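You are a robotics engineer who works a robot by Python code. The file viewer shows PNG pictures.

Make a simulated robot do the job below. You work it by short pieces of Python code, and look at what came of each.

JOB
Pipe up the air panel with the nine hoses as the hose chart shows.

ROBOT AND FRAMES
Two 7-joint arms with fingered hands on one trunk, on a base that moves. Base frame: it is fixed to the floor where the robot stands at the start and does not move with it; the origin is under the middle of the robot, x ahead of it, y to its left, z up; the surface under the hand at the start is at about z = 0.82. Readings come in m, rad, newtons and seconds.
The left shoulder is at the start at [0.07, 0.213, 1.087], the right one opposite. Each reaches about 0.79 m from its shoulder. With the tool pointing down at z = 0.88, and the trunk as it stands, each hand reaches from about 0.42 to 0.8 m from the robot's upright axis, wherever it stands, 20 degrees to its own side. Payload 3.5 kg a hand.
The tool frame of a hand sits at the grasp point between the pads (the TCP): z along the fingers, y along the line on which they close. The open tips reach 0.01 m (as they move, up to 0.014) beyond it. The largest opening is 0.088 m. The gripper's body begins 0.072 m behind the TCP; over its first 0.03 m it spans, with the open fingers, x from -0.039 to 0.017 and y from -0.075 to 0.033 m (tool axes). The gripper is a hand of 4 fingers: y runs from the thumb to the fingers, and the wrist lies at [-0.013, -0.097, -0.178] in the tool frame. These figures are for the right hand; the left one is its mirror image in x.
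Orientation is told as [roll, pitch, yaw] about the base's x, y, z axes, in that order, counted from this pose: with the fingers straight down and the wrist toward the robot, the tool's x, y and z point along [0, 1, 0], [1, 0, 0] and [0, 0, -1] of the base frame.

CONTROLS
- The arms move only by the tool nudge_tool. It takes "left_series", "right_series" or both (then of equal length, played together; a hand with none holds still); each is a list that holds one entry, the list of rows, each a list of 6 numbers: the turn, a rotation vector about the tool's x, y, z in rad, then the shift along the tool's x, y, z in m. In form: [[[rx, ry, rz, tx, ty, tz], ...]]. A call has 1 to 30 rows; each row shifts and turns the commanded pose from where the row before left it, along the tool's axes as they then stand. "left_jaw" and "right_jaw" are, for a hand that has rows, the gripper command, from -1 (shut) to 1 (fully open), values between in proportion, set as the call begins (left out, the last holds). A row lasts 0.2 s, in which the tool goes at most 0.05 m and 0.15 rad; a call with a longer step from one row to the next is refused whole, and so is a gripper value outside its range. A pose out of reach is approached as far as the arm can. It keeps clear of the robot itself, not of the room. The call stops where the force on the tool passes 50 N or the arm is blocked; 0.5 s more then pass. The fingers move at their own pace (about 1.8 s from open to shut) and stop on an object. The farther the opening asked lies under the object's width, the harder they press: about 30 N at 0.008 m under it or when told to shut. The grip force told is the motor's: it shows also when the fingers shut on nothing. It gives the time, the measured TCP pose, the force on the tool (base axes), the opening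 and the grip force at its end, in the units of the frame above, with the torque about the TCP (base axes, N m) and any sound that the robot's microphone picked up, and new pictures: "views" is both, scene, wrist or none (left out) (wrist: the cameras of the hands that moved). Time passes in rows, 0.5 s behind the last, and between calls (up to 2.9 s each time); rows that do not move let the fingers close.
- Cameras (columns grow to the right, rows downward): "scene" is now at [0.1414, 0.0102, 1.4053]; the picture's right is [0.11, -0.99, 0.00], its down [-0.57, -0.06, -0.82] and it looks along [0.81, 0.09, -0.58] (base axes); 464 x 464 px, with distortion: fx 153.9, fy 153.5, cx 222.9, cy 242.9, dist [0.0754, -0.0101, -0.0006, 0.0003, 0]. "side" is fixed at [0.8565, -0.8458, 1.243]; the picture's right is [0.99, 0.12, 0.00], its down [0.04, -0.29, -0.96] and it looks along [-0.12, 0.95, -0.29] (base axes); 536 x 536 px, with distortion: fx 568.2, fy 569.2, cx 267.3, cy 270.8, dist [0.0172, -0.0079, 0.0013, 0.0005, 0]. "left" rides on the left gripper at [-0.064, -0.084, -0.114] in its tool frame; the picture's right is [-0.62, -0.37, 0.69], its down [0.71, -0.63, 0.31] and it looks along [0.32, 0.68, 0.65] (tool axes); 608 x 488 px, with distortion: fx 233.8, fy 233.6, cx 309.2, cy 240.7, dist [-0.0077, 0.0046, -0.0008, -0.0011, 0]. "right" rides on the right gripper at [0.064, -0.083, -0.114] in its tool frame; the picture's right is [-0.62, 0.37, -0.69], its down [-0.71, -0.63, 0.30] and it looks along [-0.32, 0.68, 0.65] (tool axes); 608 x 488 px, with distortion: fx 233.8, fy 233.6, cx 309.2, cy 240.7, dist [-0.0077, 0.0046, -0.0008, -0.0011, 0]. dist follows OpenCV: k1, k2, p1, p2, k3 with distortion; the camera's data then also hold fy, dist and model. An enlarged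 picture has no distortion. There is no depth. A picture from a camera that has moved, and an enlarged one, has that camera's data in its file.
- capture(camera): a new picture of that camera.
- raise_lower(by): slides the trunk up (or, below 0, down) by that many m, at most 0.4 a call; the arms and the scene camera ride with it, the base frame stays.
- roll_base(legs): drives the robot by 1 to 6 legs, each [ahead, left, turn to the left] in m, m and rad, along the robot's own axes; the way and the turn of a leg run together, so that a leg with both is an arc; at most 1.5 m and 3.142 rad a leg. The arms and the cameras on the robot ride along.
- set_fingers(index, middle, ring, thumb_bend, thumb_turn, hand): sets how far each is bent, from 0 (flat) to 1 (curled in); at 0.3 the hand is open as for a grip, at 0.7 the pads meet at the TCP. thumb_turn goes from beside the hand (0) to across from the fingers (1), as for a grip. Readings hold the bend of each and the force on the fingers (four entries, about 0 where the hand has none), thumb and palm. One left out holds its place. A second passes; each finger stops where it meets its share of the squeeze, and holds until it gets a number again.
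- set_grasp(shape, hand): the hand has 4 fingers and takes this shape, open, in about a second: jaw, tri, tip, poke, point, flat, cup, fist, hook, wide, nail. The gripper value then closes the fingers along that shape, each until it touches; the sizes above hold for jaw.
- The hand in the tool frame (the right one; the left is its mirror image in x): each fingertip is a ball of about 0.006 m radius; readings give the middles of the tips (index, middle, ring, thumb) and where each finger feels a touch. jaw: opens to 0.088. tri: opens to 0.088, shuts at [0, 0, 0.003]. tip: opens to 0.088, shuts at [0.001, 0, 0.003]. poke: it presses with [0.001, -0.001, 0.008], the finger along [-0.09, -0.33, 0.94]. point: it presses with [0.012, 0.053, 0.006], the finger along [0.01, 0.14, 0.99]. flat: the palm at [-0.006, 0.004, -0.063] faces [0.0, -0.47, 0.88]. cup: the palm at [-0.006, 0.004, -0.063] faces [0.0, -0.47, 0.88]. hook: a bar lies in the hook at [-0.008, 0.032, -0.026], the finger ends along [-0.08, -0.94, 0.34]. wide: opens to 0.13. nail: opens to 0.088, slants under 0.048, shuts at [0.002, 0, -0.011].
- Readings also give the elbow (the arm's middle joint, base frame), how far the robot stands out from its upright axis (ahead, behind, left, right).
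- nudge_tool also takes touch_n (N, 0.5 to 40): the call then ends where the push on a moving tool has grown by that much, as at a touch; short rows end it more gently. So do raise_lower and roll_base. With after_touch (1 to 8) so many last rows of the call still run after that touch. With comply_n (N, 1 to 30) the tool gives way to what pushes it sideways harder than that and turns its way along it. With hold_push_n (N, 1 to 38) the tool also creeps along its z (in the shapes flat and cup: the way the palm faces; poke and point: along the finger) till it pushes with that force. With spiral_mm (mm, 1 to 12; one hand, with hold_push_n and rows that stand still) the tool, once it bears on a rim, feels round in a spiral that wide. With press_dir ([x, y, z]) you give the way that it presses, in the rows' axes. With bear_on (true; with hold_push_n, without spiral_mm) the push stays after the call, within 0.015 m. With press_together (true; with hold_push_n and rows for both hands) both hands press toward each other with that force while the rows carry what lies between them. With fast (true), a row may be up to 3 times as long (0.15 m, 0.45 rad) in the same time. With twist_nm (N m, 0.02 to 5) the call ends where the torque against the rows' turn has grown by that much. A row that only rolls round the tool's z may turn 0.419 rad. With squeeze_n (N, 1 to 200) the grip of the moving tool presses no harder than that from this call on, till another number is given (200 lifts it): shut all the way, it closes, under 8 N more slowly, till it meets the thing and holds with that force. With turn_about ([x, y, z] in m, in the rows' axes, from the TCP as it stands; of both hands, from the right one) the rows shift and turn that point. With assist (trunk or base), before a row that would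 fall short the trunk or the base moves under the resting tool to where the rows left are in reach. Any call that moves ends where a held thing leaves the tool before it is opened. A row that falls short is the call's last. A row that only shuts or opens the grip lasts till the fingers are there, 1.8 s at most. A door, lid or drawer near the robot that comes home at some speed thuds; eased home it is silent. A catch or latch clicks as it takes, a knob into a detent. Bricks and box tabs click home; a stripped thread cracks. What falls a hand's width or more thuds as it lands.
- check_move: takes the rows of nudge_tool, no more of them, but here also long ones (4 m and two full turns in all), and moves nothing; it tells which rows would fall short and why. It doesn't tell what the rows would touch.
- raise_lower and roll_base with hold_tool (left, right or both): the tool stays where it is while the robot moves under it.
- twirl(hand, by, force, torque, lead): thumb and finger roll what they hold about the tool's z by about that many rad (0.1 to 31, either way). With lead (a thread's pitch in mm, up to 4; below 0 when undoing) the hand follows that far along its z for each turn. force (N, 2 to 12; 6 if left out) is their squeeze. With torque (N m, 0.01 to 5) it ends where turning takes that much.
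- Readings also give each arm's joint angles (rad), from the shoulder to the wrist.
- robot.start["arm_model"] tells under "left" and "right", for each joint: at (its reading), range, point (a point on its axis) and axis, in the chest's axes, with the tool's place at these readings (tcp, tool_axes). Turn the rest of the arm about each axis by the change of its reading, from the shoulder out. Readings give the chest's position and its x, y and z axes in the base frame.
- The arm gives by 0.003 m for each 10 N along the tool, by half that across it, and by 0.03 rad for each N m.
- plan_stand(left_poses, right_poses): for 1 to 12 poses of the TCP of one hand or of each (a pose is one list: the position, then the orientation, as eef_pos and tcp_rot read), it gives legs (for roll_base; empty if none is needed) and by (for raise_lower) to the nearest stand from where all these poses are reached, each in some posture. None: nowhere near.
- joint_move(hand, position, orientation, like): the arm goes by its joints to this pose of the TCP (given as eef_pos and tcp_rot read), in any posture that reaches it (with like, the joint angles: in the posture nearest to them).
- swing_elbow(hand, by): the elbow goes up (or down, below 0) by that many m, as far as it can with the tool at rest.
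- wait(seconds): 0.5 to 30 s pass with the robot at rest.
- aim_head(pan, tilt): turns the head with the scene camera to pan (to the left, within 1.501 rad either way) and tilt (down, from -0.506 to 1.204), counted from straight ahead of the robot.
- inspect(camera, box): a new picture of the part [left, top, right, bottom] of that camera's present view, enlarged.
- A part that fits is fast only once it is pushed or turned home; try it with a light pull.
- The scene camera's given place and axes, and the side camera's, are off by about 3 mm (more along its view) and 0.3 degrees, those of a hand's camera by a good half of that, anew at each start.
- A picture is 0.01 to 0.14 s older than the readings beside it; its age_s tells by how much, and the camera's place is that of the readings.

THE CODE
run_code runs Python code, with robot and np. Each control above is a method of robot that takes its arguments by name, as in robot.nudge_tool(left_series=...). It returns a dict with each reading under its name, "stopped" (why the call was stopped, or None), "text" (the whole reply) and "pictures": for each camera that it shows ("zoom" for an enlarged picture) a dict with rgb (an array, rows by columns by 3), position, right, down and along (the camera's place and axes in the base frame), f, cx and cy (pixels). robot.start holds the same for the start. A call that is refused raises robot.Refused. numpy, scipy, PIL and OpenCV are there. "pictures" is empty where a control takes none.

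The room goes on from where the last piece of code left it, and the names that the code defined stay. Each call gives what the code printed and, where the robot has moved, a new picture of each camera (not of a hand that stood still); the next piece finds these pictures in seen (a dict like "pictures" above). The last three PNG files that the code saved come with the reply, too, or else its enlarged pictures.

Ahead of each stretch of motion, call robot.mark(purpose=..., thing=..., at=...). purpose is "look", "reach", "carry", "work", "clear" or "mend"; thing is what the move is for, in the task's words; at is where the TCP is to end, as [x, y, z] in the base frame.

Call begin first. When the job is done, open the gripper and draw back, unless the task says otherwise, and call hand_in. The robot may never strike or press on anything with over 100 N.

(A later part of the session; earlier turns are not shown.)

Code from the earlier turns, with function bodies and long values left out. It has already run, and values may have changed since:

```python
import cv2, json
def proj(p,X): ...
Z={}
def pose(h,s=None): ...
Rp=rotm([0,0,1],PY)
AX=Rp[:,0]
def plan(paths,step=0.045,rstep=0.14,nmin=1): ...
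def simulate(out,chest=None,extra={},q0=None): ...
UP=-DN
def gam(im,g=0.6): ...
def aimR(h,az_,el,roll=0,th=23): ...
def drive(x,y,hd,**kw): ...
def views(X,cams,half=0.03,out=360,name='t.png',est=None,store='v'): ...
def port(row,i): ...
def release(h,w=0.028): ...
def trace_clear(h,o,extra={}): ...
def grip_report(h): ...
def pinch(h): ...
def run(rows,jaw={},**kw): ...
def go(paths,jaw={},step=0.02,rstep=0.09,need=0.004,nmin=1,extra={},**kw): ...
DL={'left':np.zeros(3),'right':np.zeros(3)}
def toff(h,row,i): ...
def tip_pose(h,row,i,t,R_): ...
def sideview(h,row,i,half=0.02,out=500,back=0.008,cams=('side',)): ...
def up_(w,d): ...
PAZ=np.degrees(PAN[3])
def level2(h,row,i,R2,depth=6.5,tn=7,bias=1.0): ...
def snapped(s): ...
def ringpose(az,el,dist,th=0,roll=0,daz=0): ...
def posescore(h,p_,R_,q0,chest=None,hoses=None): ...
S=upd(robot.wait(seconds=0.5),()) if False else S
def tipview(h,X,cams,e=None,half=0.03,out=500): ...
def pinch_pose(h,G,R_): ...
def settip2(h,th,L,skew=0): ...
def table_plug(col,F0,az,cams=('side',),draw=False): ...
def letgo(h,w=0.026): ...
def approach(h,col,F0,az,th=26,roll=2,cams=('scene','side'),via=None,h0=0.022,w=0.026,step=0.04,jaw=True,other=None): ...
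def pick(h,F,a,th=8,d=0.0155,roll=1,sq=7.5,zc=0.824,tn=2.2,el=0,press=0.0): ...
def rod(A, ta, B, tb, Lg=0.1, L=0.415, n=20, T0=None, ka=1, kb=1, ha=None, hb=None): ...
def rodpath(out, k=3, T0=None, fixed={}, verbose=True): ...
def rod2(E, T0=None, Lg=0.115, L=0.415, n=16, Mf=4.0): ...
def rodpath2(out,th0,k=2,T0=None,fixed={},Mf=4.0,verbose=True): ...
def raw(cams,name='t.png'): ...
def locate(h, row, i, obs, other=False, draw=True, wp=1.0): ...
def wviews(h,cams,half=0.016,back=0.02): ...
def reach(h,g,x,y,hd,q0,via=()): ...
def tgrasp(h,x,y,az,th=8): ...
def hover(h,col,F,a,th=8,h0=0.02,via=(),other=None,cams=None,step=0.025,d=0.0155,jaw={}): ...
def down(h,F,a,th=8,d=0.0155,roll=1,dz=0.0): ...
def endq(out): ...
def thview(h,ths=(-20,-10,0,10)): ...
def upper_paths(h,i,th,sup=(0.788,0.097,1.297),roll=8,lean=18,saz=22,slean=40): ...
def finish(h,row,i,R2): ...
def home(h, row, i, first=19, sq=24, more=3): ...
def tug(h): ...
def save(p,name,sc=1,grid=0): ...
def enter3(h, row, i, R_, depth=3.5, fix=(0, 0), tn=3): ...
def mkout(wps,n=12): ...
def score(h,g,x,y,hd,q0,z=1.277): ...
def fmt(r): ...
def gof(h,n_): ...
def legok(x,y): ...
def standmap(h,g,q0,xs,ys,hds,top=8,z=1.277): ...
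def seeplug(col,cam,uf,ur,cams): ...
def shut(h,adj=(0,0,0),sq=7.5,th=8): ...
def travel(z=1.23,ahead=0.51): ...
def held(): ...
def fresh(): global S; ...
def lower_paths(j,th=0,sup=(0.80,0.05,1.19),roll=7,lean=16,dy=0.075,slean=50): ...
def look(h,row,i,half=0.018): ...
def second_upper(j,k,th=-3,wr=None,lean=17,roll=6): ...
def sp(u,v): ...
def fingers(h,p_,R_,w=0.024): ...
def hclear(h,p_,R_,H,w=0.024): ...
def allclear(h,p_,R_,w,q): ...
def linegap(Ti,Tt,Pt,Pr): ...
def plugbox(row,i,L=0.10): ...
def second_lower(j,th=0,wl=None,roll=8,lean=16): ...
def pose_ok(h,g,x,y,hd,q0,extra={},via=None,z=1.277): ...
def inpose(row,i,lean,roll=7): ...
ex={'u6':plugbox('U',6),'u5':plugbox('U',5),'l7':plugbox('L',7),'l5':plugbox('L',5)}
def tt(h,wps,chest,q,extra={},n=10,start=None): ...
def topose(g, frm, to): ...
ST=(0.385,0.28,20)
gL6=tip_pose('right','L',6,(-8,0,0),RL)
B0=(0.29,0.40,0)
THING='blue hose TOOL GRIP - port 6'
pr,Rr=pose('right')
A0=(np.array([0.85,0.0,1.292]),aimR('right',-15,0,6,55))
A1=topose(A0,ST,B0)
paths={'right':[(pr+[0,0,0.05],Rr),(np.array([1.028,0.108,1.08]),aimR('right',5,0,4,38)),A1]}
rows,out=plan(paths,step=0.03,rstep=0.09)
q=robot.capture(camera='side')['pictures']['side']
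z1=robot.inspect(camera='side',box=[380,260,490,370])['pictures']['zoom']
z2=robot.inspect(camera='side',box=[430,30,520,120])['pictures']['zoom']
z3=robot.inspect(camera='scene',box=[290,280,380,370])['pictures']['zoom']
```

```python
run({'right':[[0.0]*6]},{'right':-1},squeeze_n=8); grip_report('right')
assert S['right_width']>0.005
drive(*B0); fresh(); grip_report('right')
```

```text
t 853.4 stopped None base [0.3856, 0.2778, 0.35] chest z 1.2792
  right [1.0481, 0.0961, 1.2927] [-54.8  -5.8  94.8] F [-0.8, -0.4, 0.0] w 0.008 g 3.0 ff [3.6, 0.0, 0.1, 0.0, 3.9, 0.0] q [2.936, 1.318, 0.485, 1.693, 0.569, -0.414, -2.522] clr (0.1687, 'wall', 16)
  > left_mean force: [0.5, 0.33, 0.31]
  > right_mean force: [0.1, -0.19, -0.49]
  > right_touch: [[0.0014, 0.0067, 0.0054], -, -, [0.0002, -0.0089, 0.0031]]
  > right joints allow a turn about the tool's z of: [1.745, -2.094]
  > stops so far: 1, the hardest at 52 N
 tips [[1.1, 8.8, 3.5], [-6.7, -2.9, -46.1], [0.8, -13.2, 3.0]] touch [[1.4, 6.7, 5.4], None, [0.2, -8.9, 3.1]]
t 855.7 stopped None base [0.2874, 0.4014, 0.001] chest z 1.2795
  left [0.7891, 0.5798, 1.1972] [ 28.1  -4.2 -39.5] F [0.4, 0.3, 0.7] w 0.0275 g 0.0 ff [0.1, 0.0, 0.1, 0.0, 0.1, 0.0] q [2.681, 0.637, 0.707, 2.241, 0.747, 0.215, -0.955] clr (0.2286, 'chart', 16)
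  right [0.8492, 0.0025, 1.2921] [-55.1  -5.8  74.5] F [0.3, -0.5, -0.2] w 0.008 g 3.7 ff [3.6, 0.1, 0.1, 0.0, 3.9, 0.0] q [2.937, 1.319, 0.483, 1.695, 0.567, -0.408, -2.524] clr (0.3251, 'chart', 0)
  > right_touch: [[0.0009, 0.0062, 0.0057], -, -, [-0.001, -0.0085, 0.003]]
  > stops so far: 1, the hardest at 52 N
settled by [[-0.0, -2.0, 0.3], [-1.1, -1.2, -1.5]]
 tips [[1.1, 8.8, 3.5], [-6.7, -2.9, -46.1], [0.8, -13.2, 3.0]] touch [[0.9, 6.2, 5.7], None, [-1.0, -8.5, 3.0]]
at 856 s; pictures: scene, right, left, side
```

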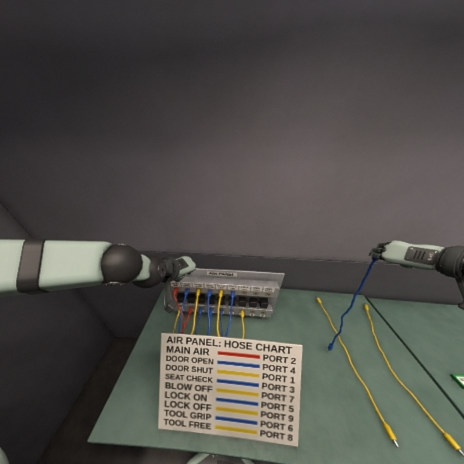

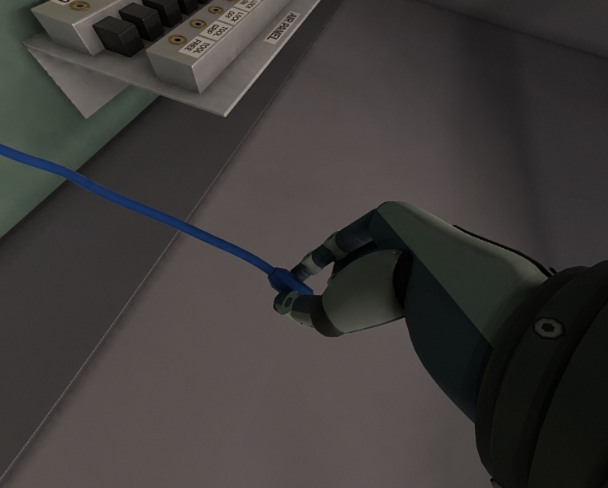

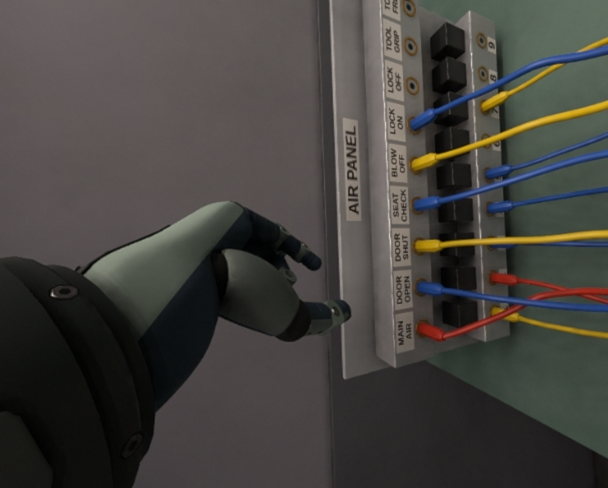

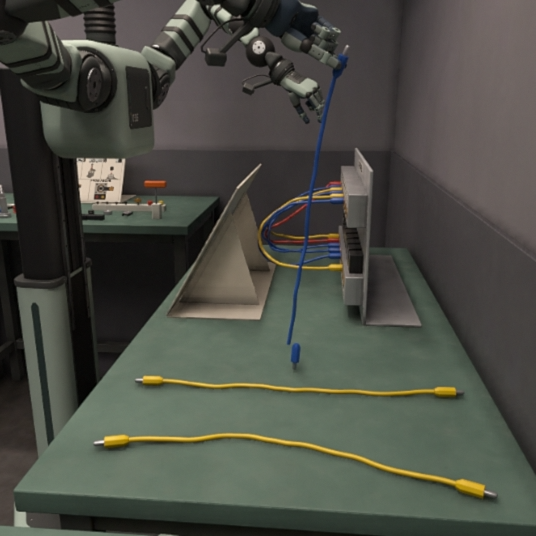

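```python
im=views(pinch('right'),['right','side','scene'],half=0.022,out=550,name=None); save(gam(im,0.6),'t.png'); save(thview('right',(-20,-10,0,10)),'a.png'); print(S['text'][:300])
```

```text
time: 855.7
left_eef_pos: [0.7891, 0.5798, 1.1972]
left_tcp_rot: [0.491, -0.074, -0.69]
left_contact_force: [0.4, 0.3, 0.7]
left_wrist_torque: [0.02, 0.02, 0.01]
left_width: 0.0275
left_grip_force: 0.0
left_shape: tip
left_bend: [0.56, 0.93, 0.95, 0.58, 1.0]
left_finger forces: [0.1, 0.0, 0.1, 0.0,
at 861 s; pictures: t.png, a.png
```

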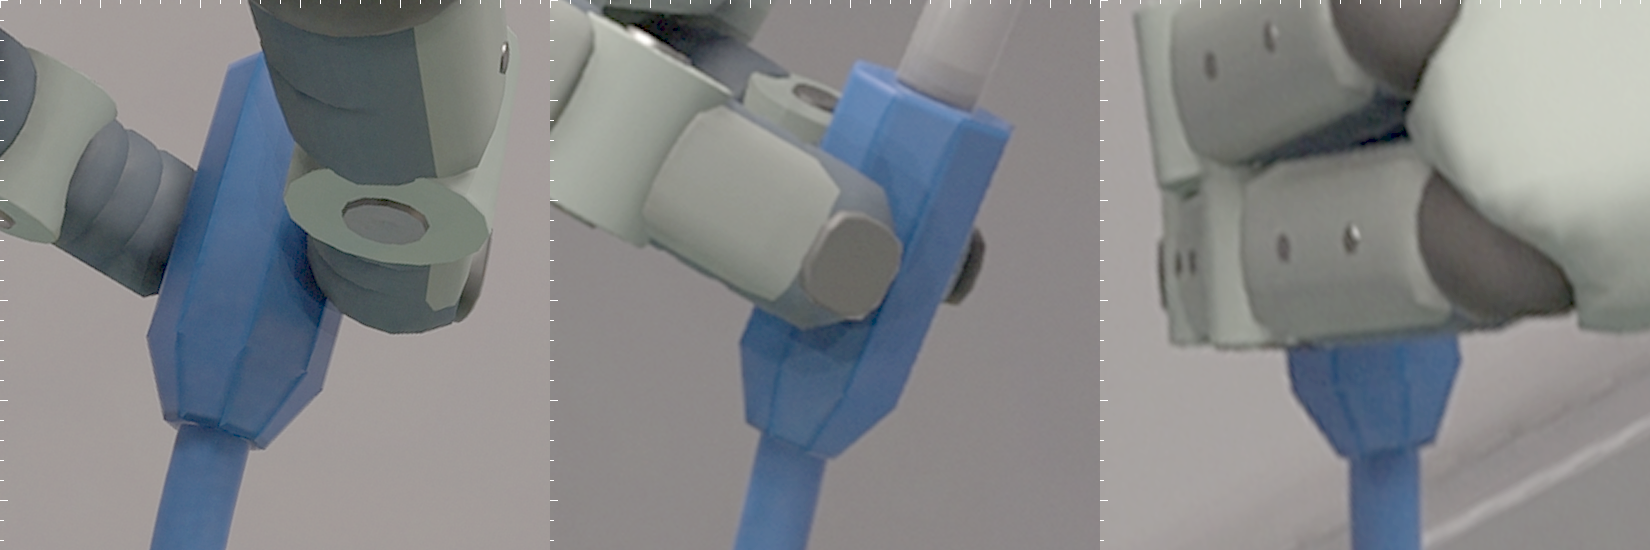

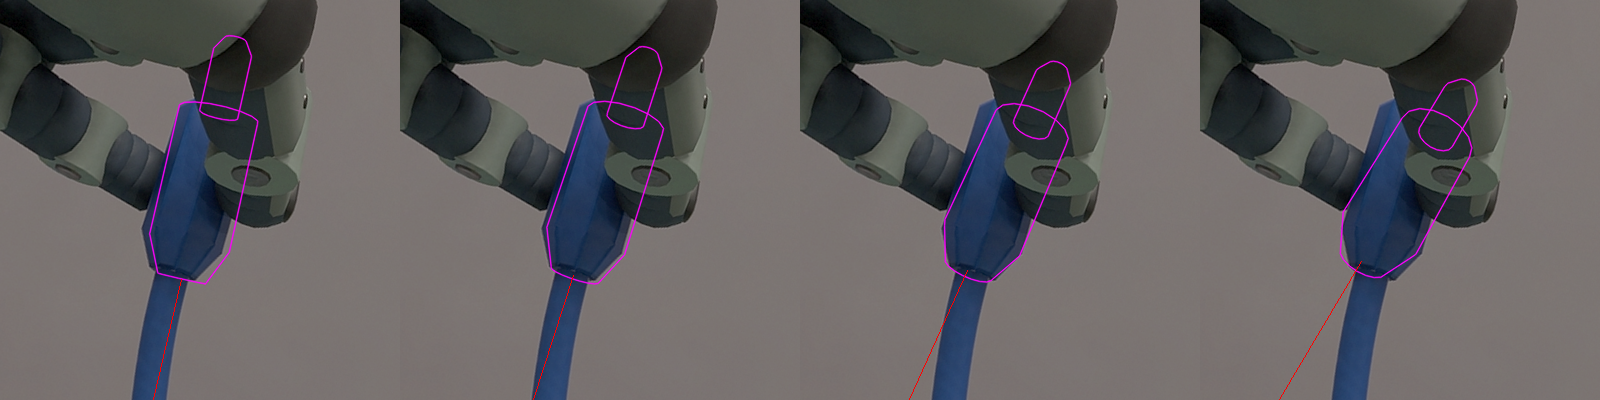

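```python
W=[(np.array([0.84,0.12,1.275]),aimR('right',-10,0,7,52)),(np.array([0.832,0.24,1.195]),aimR('right',-3,0,8,43)),(np.array([0.826,0.315,1.08]),aimR('right',2,0,8,29)),(np.array([0.825,0.345,0.96]),aimR('right',2,0,8,20))]
rows,out=plan({'right':W},step=0.022,rstep=0.08); simulate(out); trace_clear('right',out['right'],ex)
robot.mark(purpose='carry',thing=THING,at=gL6[0].tolist())
go({'right':W},step=0.022,rstep=0.08,extra=ex); grip_report('right'); save(thview('right',(-20,-10,0,10)),'a.png')
```

```text
sim right n 28 err 0.0001 clear (0.0274, 'up', 25) limit margin 0.05 q [ 1.76  0.5   0.72  1.59 -0.05 -0.22 -2.02]
 arm-arm 0.197
right 246pl28 242pl28 234pl28 223pl28 213pl28 204pl28 195pl28 189pl28 182pl28 175pl28 167pl28 158pl28 148pl28 139pl28 129ch19 117ch19 105ch19 93ch19 80ch19 69ch19 58ch19 48ch19 38ch19 32ch19 29u628 22u628 20u629 26u629 28u624
t 867.5 stopped None base [0.2874, 0.4013, 0.001] chest z 1.2794
  right [0.8268, 0.3457, 0.9632] [-20.2  -8.   92. ] F [0.3, 0.8, -0.2] w 0.008 g 3.7 ff [3.7, 0.0, 0.0, 0.0, 3.6, 0.0] q [1.733, 0.552, 0.815, 1.618, 0.038, -0.208, -2.084] clr (0.0677, 'up', 16)
  > right_touch: [[0.0009, 0.0052, 0.005], -, -, [-0.0005, -0.0091, 0.0026]]
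  > right joints allow a turn about the tool's z of: [2.967, -1.92]
  > stops so far: 1, the hardest at 52 N
  off plan mm [1.8 0.7 3.2] deg 0.2
 tips [[1.1, 8.8, 3.5], [-6.7, -2.9, -46.1], [0.7, -13.1, 3.2]] touch [[0.9, 5.2, 5.0], None, [-0.5, -9.1, 2.6]]
at 868 s; pictures: scene, right, side, a.png
```

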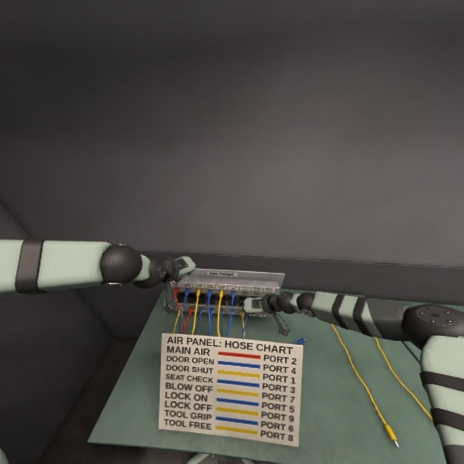

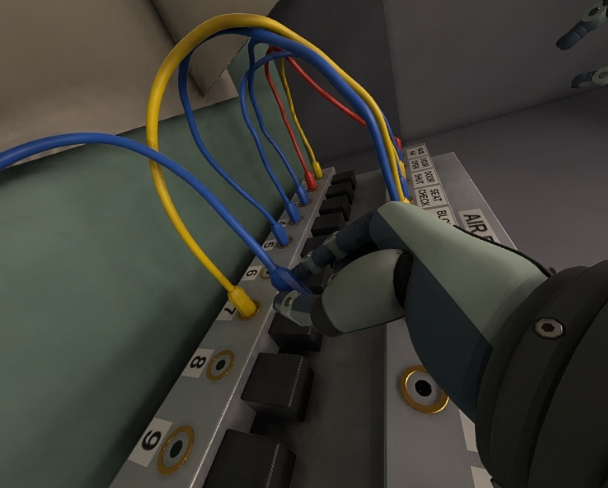

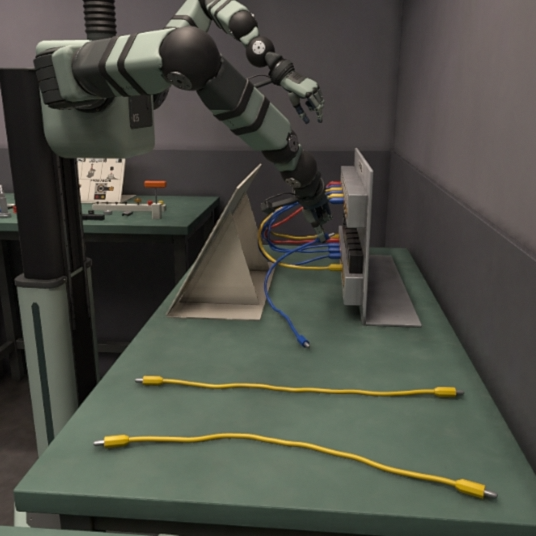

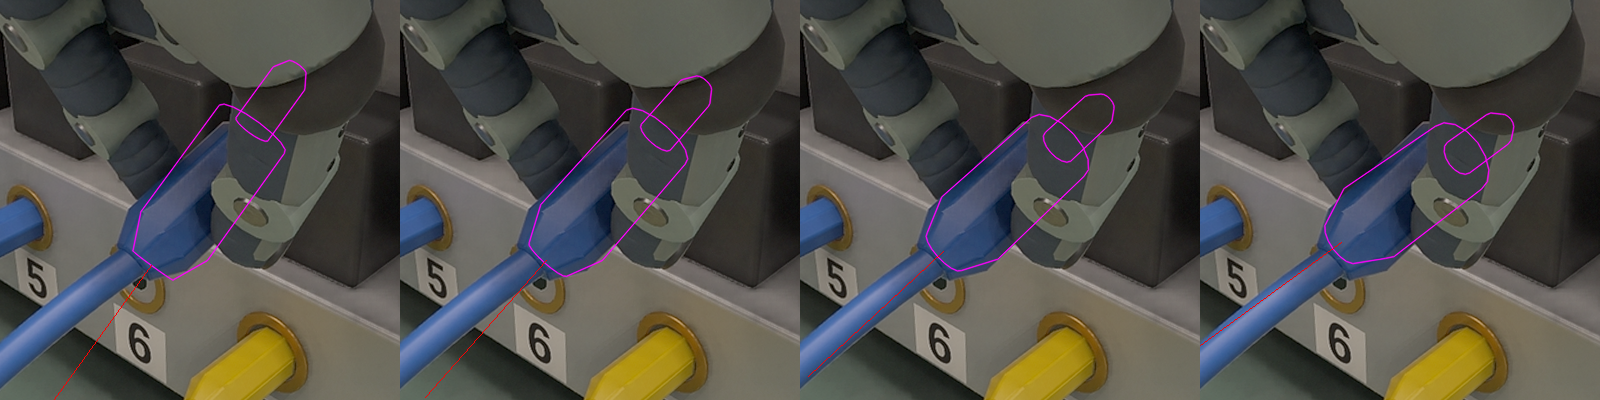

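```python
settip2('right',2,0.029); RL=aimR('right',PAZ+2,0,8,16); gL6=tip_pose('right','L',6,(-8,0,0),RL)
W=[(np.array([0.826,0.383,0.924]),aimR('right',1,0,8,17)),(np.array([0.829,0.412,0.905]),RL),gL6]
rows,out=plan({'right':W},step=0.012,rstep=0.08); simulate(out); trace_clear('right',out['right'],ex)
go({'right':W},step=0.012,rstep=0.08,extra=ex); grip_report('right'); look('right','L',6)
```

```text
sim right n 13 err 0.0002 clear (0.019, 'up', 17) limit margin 0.68 q [ 1.49  0.28  0.86  1.26  0.01 -0.3  -2.04]
 arm-arm 0.236
right 26up25 25u624 21u624 17u623 11u623 8u623 9u623 13u623 14u621 13u621 16u621 19up17 19up17 16l528
t 870.5 stopped None base [0.2874, 0.4013, 0.001] chest z 1.2794
  right [0.8313, 0.4127, 0.8882] [-15.9  -7.9  93.6] F [-0.7, 0.2, 0.5] w 0.008 g 3.8 ff [3.7, 0.0, 0.1, 0.1, 3.9, 0.1] q [1.511, 0.281, 0.833, 1.283, -0.012, -0.281, -2.021] clr (0.0332, 'up', 16)
  > right_touch: [[0.0014, 0.0049, 0.0052], -, -, [-0.0003, -0.0093, 0.0034]]
  > right joints allow a turn about the tool's z of: [3.491, -1.745]
  > stops so far: 1, the hardest at 52 N
  off plan mm [-0.9  0.2 -0.3] deg 0.2
 tips [[1.1, 8.8, 3.5], [-6.7, -2.9, -46.1], [0.2, -12.9, 2.8]] touch [[1.4, 4.9, 5.2], None, [-0.3, -9.3, 3.4]]
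at 871 s; pictures: scene, right, side, a.png, w.png
```

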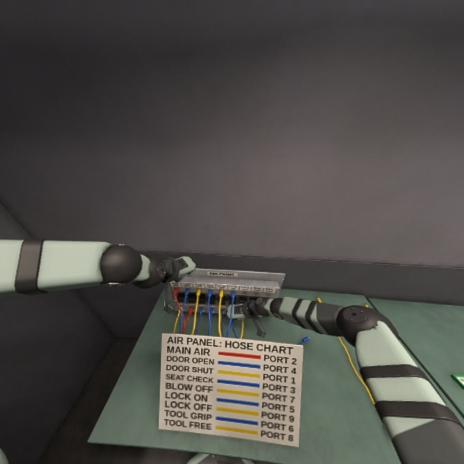

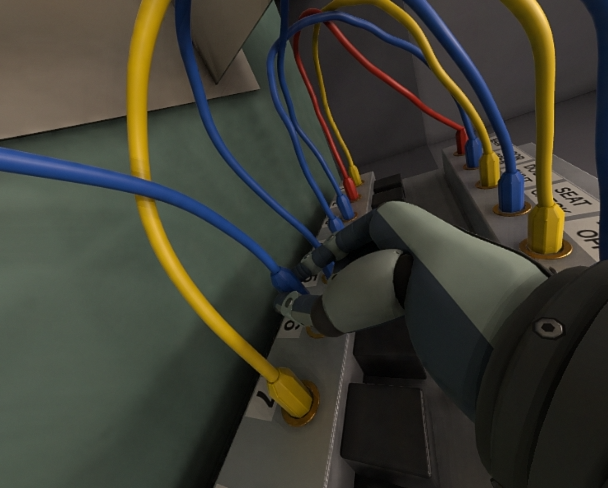

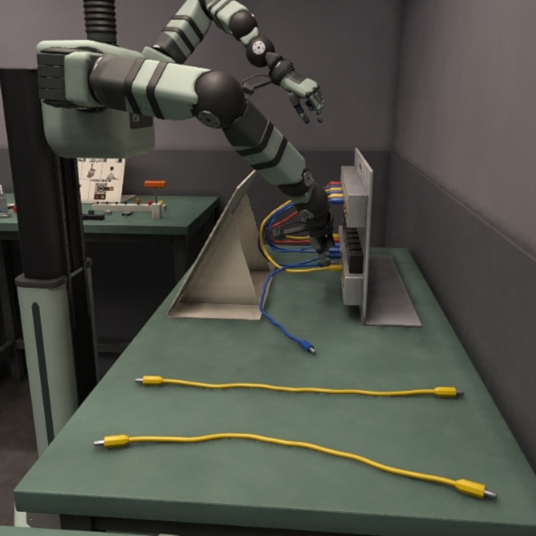

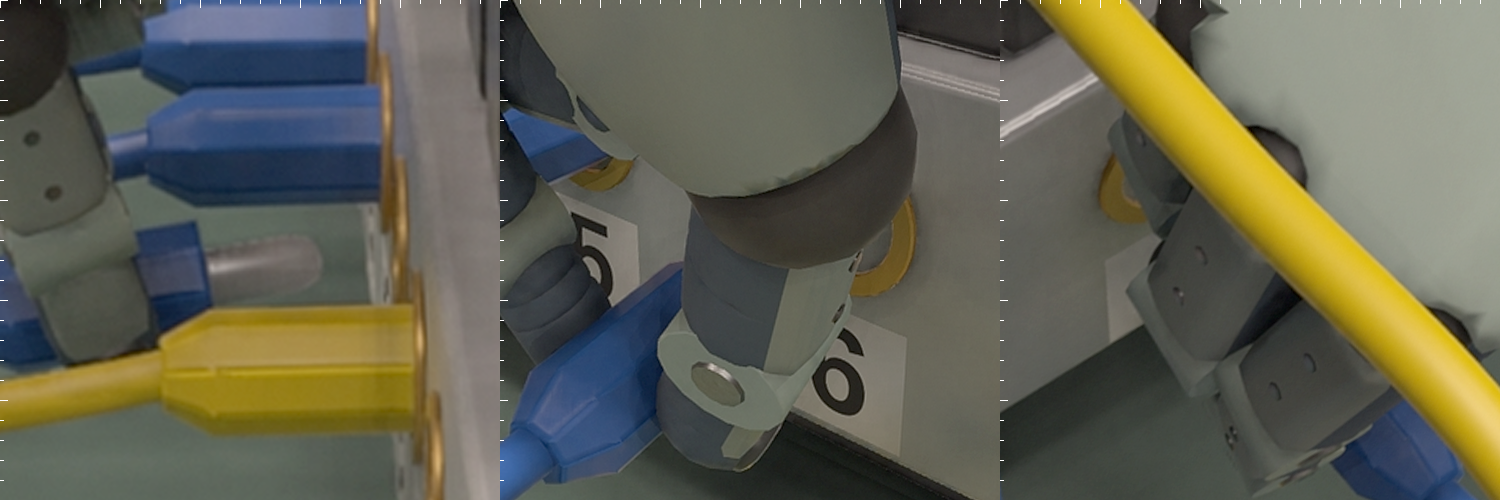

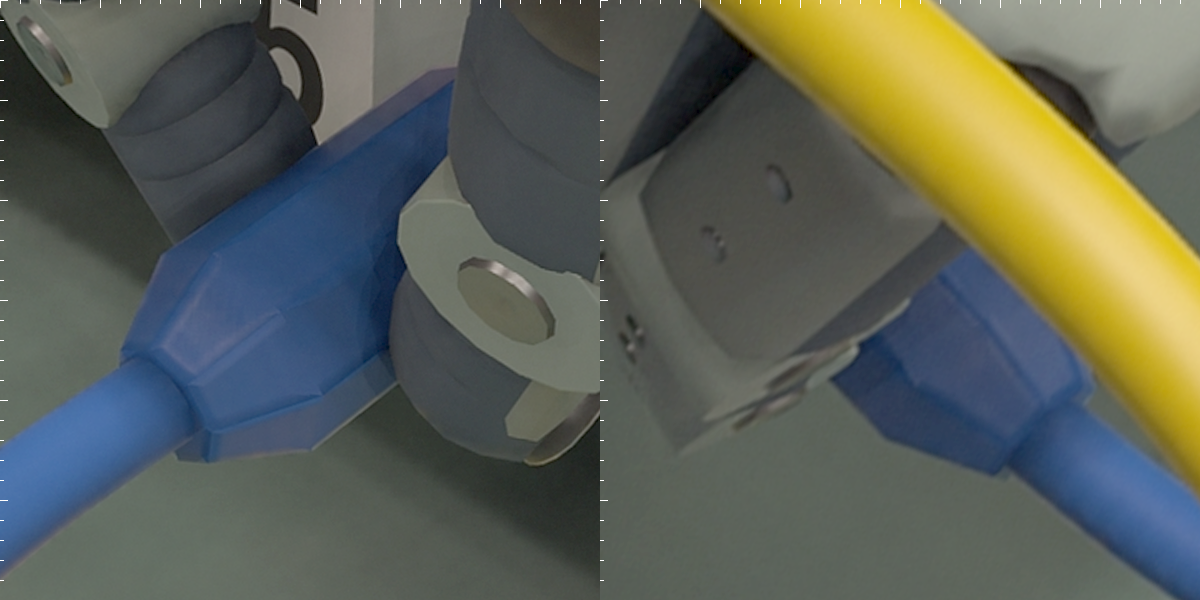

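```python
d=locate('right','L',6,[('side',(323,260),0.014),('side',(206,277),0),('side',((207,249),(298,235)),'dir'),('w_right',(160,402),-0.0298),('w_right',((162,256),(430,70)),'dir'),('w_left',(447,433),-0.0298),('w_left',((232,380),(287,438)),'dir')],other=True)
```

```text
rings right 
 rings left U4(-1.0,-0.2|0.65) U6(-1.6,0.0|0.64) U7(-2.2,-0.6|0.79) U8(-2.6,-0.6|0.78) L4(-1.4,-0.8|0.64) L5(-1.6,-0.8|0.62)
right F_tool [-12.6  -1.4   5.4] tip_tool [-26.5  -0.8   7.2] theta 7.3  skew 2.5
  chi 2.7 hand offset [0.7 1.  1.1] grip centre behind front 13.3 tip sd [0.3 1.2 0.5]
tip to port (in, left, up) mm [-9.4  2.8 -2.1] plug yaw 3.1 pitch 8.8
at 871 s; pictures: t.png
```

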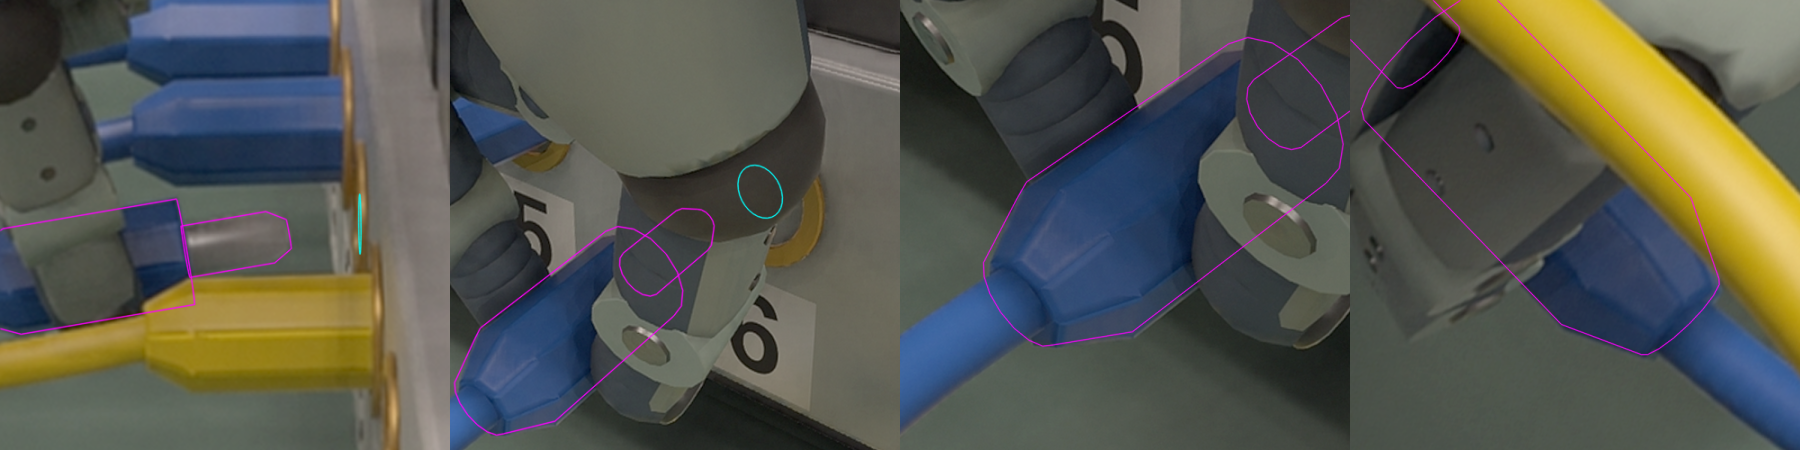

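```python
def ringcheck(h,ports,half=0.016,out=500):
    L=[]
    for row,i in ports:
        views(port(row,i),[h],half=half,out=out,name=None,store='r'); q=Z['r_'+h]; im=gam(q['rgb'],0.6).copy()
        for r_,b_ in ((0.0125,0.0005),(0.009,0.0005)):
            C=np.array([port(row,i)-DL[h]-AX*b_+r_*(np.cos(t)*Rp[:,1]+np.sin(t)*UP) for t in np.linspace(0,2*np.pi,60)]); cv2.polylines(im,[(proj(q,C)*16).astype(np.int32)],True,(0,255,255),1,cv2.LINE_AA,4)
        L.append(im)
    save(np.hstack(L),'t.png')
ringcheck('right',[('L',6),('L',7),('U',5)])
```

```text
at 871 s; pictures: t.png
```

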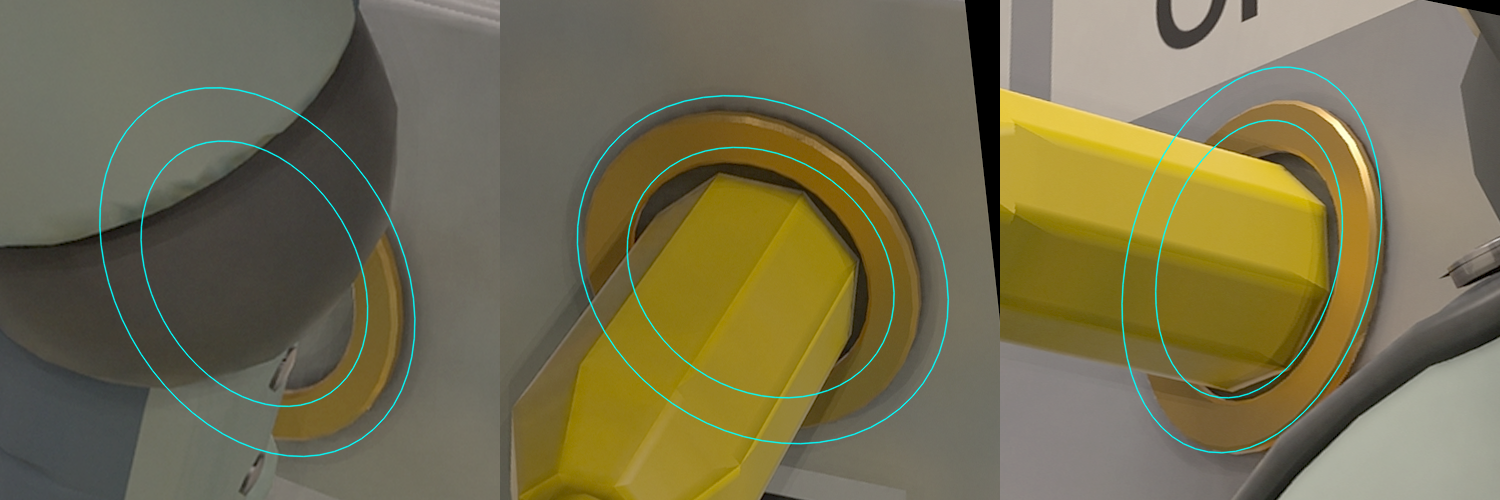

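```python
s=enter3('right','L',6,aimR('right',PAZ+1,0,8,19),tn=2.5); sideview('right','L',6,cams=('side','right'),back=0.012,half=0.025)
```

```text
tip to port (in, left, up) mm [-9.4  2.8 -2.1] plug yaw 3.1 pitch 8.8
t 872.3 stopped None base [0.2874, 0.4013, 0.001] chest z 1.2794
  right [0.8436, 0.4106, 0.8899] [-18.8  -8.   92.9] F [-0.2, -0.1, 0.2] w 0.008 g 4.0 ff [3.6, 0.0, 0.0, 0.1, 3.9, 0.0] q [1.492, 0.293, 0.864, 1.267, -0.007, -0.251, -2.066] clr (0.0306, 'up', 16)
  > right_touch: [[0.0011, 0.005, 0.0056], -, -, [0.0001, -0.0095, 0.0038]]
  > right joints allow a turn about the tool's z of: [3.491, -1.745]
  > stops so far: 1, the hardest at 52 N
tip to port (in, left, up) mm [3.3 0.  0.4] plug yaw 2.0 pitch 11.7
 tips [[1.1, 8.8, 3.5], [-6.7, -2.9, -46.1], [-0.2, -14.2, 3.6]] touch [[1.1, 5.0, 5.6], None, [0.1, -9.5, 3.8]]
at 873 s; pictures: scene, right, side, t.png
```

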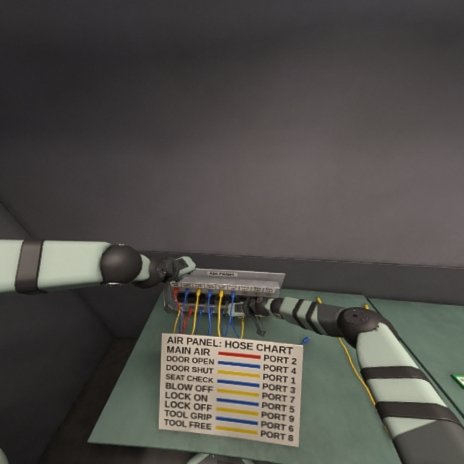

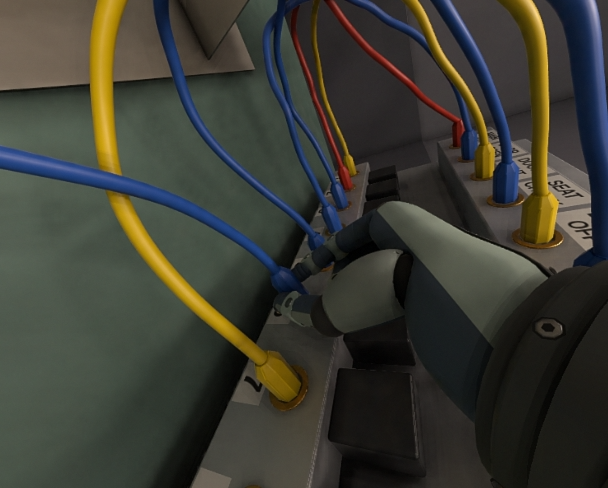

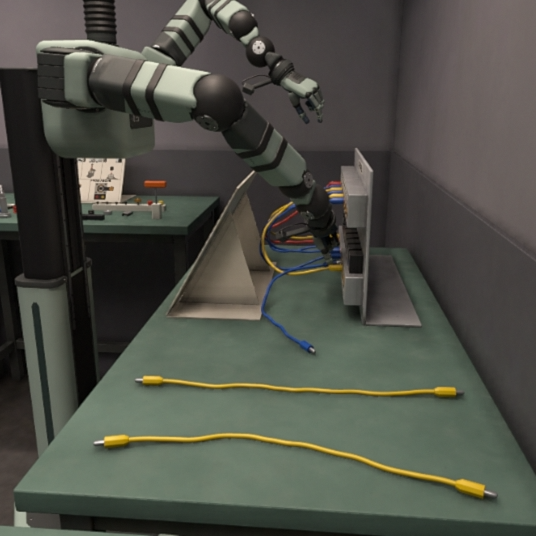

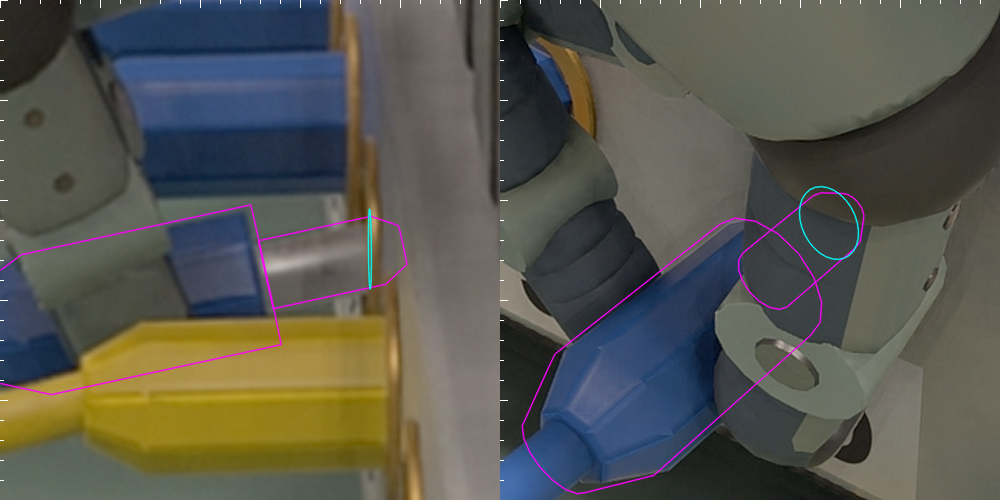

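```python
s=level2('right','L',6,aimR('right',PAZ+2.5,0,7,28),tn=5); toff('right','L',6)
run({'right':[[0.0]*6]*2},{'right':-1},squeeze_n=20); grip_report('right'); sideview('right','L',6,cams=('side','right'),back=0.012,half=0.025)
```

```text
t 874.0 stopped None base [0.2874, 0.4013, 0.001] chest z 1.2794
  right [0.8466, 0.411, 0.8958] [-28.2  -7.4  94.4] F [-1.7, -0.9, -0.7] w 0.0085 g 7.3 ff [4.8, 0.0, 0.0, 0.1, 5.5, 0.0] q [1.506, 0.325, 0.827, 1.384, -0.096, -0.07, -2.183] clr (0.0244, 'chart', 12)
  > right_touch: [[0.0019, 0.0042, 0.0038], -, -, [0.0021, -0.009, 0.0031]]
  > right joints allow a turn about the tool's z of: [3.316, -1.745]
  > stops so far: 1, the hardest at 52 N
tip to port (in, left, up) mm [ 7.5 -0.6  0.9] plug yaw 0.0 pitch 0.0
t 874.8 stopped None base [0.2874, 0.4013, 0.001] chest z 1.2794
  right [0.8468, 0.4111, 0.8958] [-28.2  -7.4  94.4] F [-1.9, -1.2, -1.1] w 0.0071 g 20.4 ff [16.2, 0.0, 0.0, 0.0, 15.5, 0.0] q [1.506, 0.325, 0.829, 1.382, -0.096, -0.07, -2.183] clr (0.025, 'chart', 12)
  > left_mean force: [0.19, -0.11, -0.04]
  > right_mean force: [-1.8, -0.87, -0.69]
  > right_touch: [[0.0012, 0.0038, 0.0026], -, -, [0.002, -0.0089, 0.0042]]
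  > right joints allow a turn about the tool's z of: [3.316, -1.745]
  > stops so far: 1, the hardest at 52 N
 tips [[1.1, 7.0, 3.3], [-6.0, -1.4, -49.0], [1.1, -12.5, 2.6]] touch [[1.2, 3.8, 2.6], None, [2.0, -8.9, 4.2]]
at 875 s; pictures: scene, right, side, t.png
```

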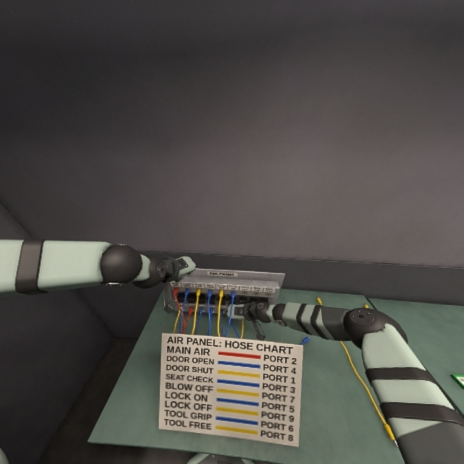

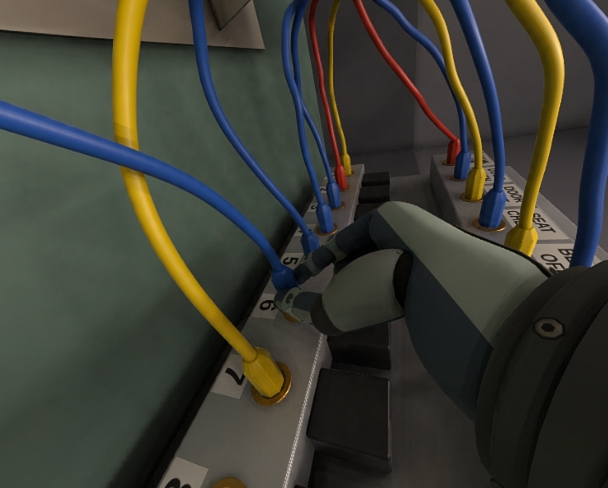

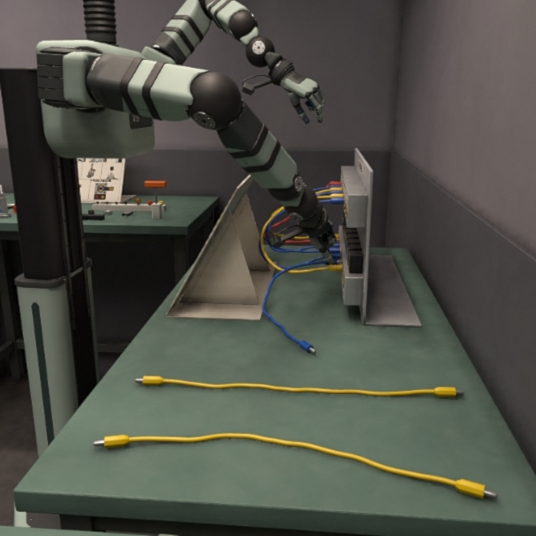

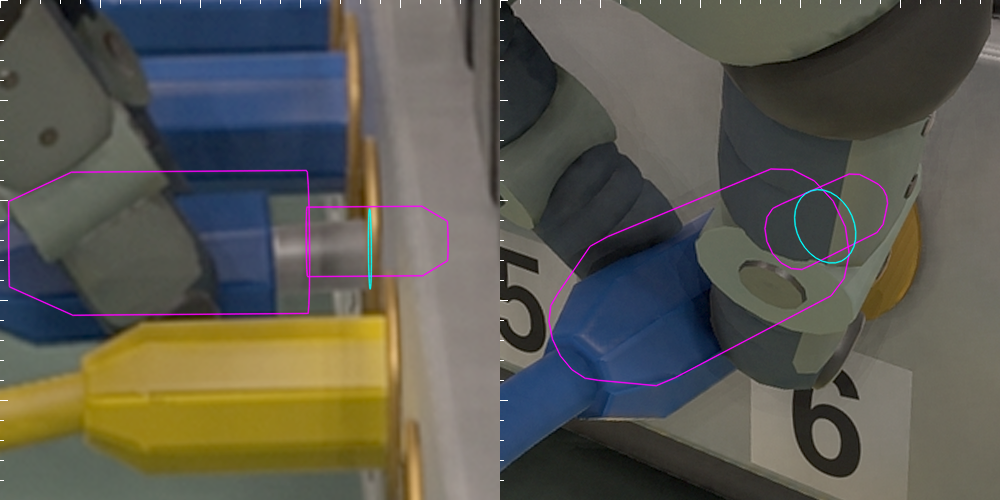

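```python
ok=home('right','L',6,first=20); sideview('right','L',6,cams=('side','right'),back=0.012,half=0.025)
```

```text
t 877.7 stopped None base [0.2873, 0.4013, 0.001] chest z 1.2788
  right [0.8544, 0.4119, 0.8963] [-27.5  -7.6  94.8] F [-17.7, -1.7, 5.6] w 0.0067 g 23.5 ff [25.3, 0.1, 0.0, 0.0, 24.3, 0.0] q [1.492, 0.293, 0.831, 1.288, -0.094, -0.15, -2.161] clr (0.0293, 'chart', 11)
  > right_touch: [[0.0023, 0.0057, 0.0029], -, -, [0.0052, -0.0079, 0.0034]]
  > right joints allow a turn about the tool's z of: [3.316, -1.745]
  > stops so far: 1, the hardest at 52 N
t 878.5 stopped None base [0.2874, 0.4014, 0.001] chest z 1.279
  right [0.8602, 0.4112, 0.8968] [-27.7  -7.6  94.9] F [-15.3, 0.9, 6.2] w 0.0068 g 23.7 ff [26.3, 0.0, 0.1, 0.1, 22.3, 0.0] q [1.492, 0.291, 0.831, 1.272, -0.096, -0.166, -2.159] clr (0.0315, 'chart', 11)
  > right_touch: [[0.0021, 0.0051, 0.0023], -, -, [0.0051, -0.0071, 0.0029]]
  > right joints allow a turn about the tool's z of: [3.316, -1.745]
  > heard: snap
  > stops so far: 1, the hardest at 52 N
 tips [[1.1, 7.0, 3.3], [-6.0, -1.4, -49.0], [5.0, -11.4, 1.6]] touch [[2.1, 5.1, 2.3], None, [5.1, -7.1, 2.9]]
SNAP
at 878 s; pictures: scene, right, side, t.png
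```

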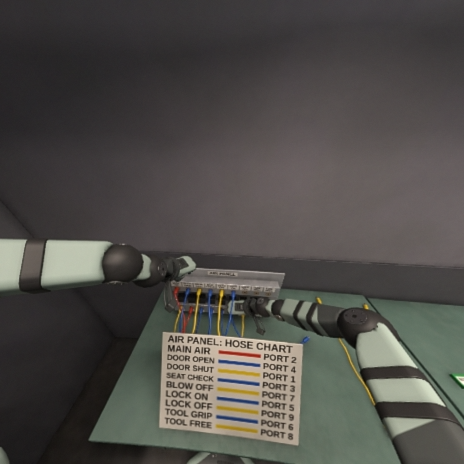

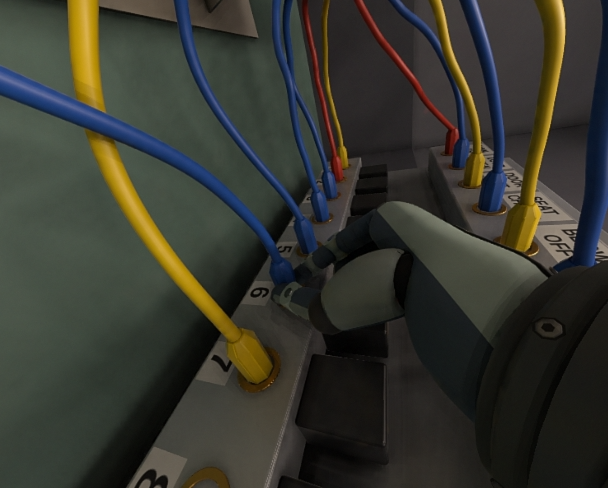

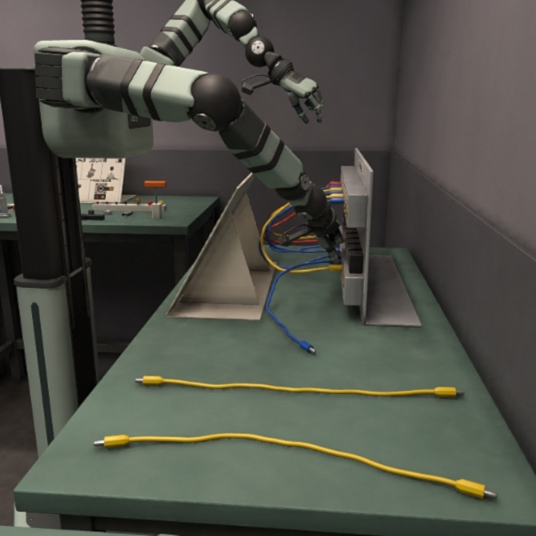

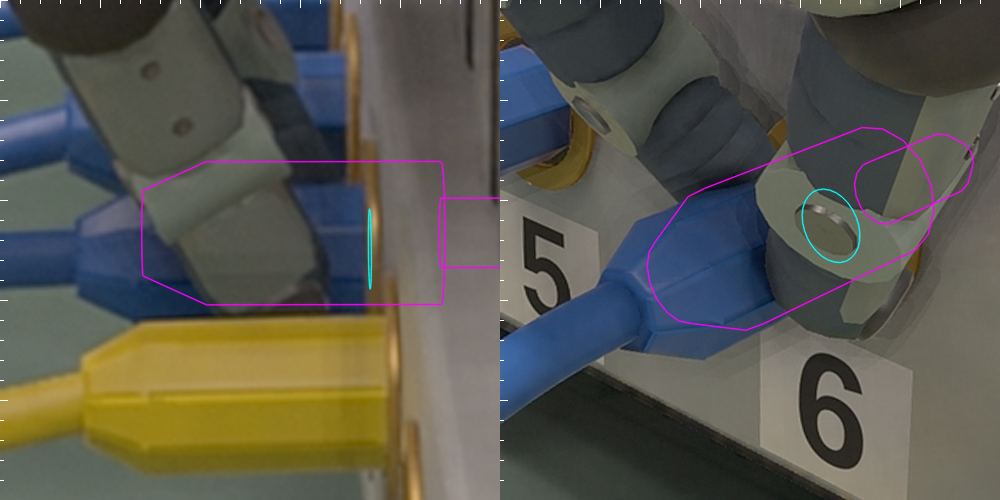

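```python
tug('right')
robot.mark(purpose='clear',thing=THING,at=[0.82,0.25,0.97]); release('right',0.028)
seen['side']=robot.capture(camera='side')['pictures']['side']
r=seeplug('b','side',(310,348),(301,341),['side','scene']); print(r)
```

```text
t 880.1 stopped None base [0.2876, 0.4013, 0.001] chest z 1.2787
  right [0.8572, 0.4115, 0.8964] [-28.6  -7.2  94.3] F [5.1, 2.0, 0.2] w 0.0052 g 15.0 ff [14.5, 0.0, 0.1, 0.0, 10.8, 0.0] q [1.513, 0.312, 0.819, 1.349, -0.103, -0.091, -2.171] clr (0.0311, 'chart', 12)
  > right_touch: [[0.0007, 0.005, 0.0043], -, -, [0.0015, -0.0069, 0.0039]]
  > right joints allow a turn about the tool's z of: [3.316, -1.745]
  > stops so far: 1, the hardest at 52 N
pull N 5.2
t 882.8 stopped None base [0.2874, 0.4013, 0.001] chest z 1.2787
  right [0.8553, 0.411, 0.9022] [-28.5  -7.2  94.2] F [1.0, 0.0, -0.2] w 0.0293 g 0.1 ff [0.0, 0.0, 0.1, 0.0, 0.0, 0.0] q [1.527, 0.314, 0.819, 1.361, -0.098, -0.091, -2.162] clr (0.0323, 'chart', 12)
  > left_mean force: [0.1, -0.01, 0.13]
  > right_mean force: [0.55, 0.46, 0.04]
  > right joints allow a turn about the tool's z of: [3.491, -1.745]
  > stops so far: 1, the hardest at 52 N
[0.817 0.072 0.827] -57.9 0.033
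 plug F [0.8184 0.0671 0.827 ] az,el (-52.4, 0.0) cam shifts [ 0.8 -0.8] cost -143
(array([0.8184, 0.0671, 0.827 ]), array([ 0.6099, -0.7925,  0.    ]))
at 883 s; pictures: scene, right, side, t.png
```

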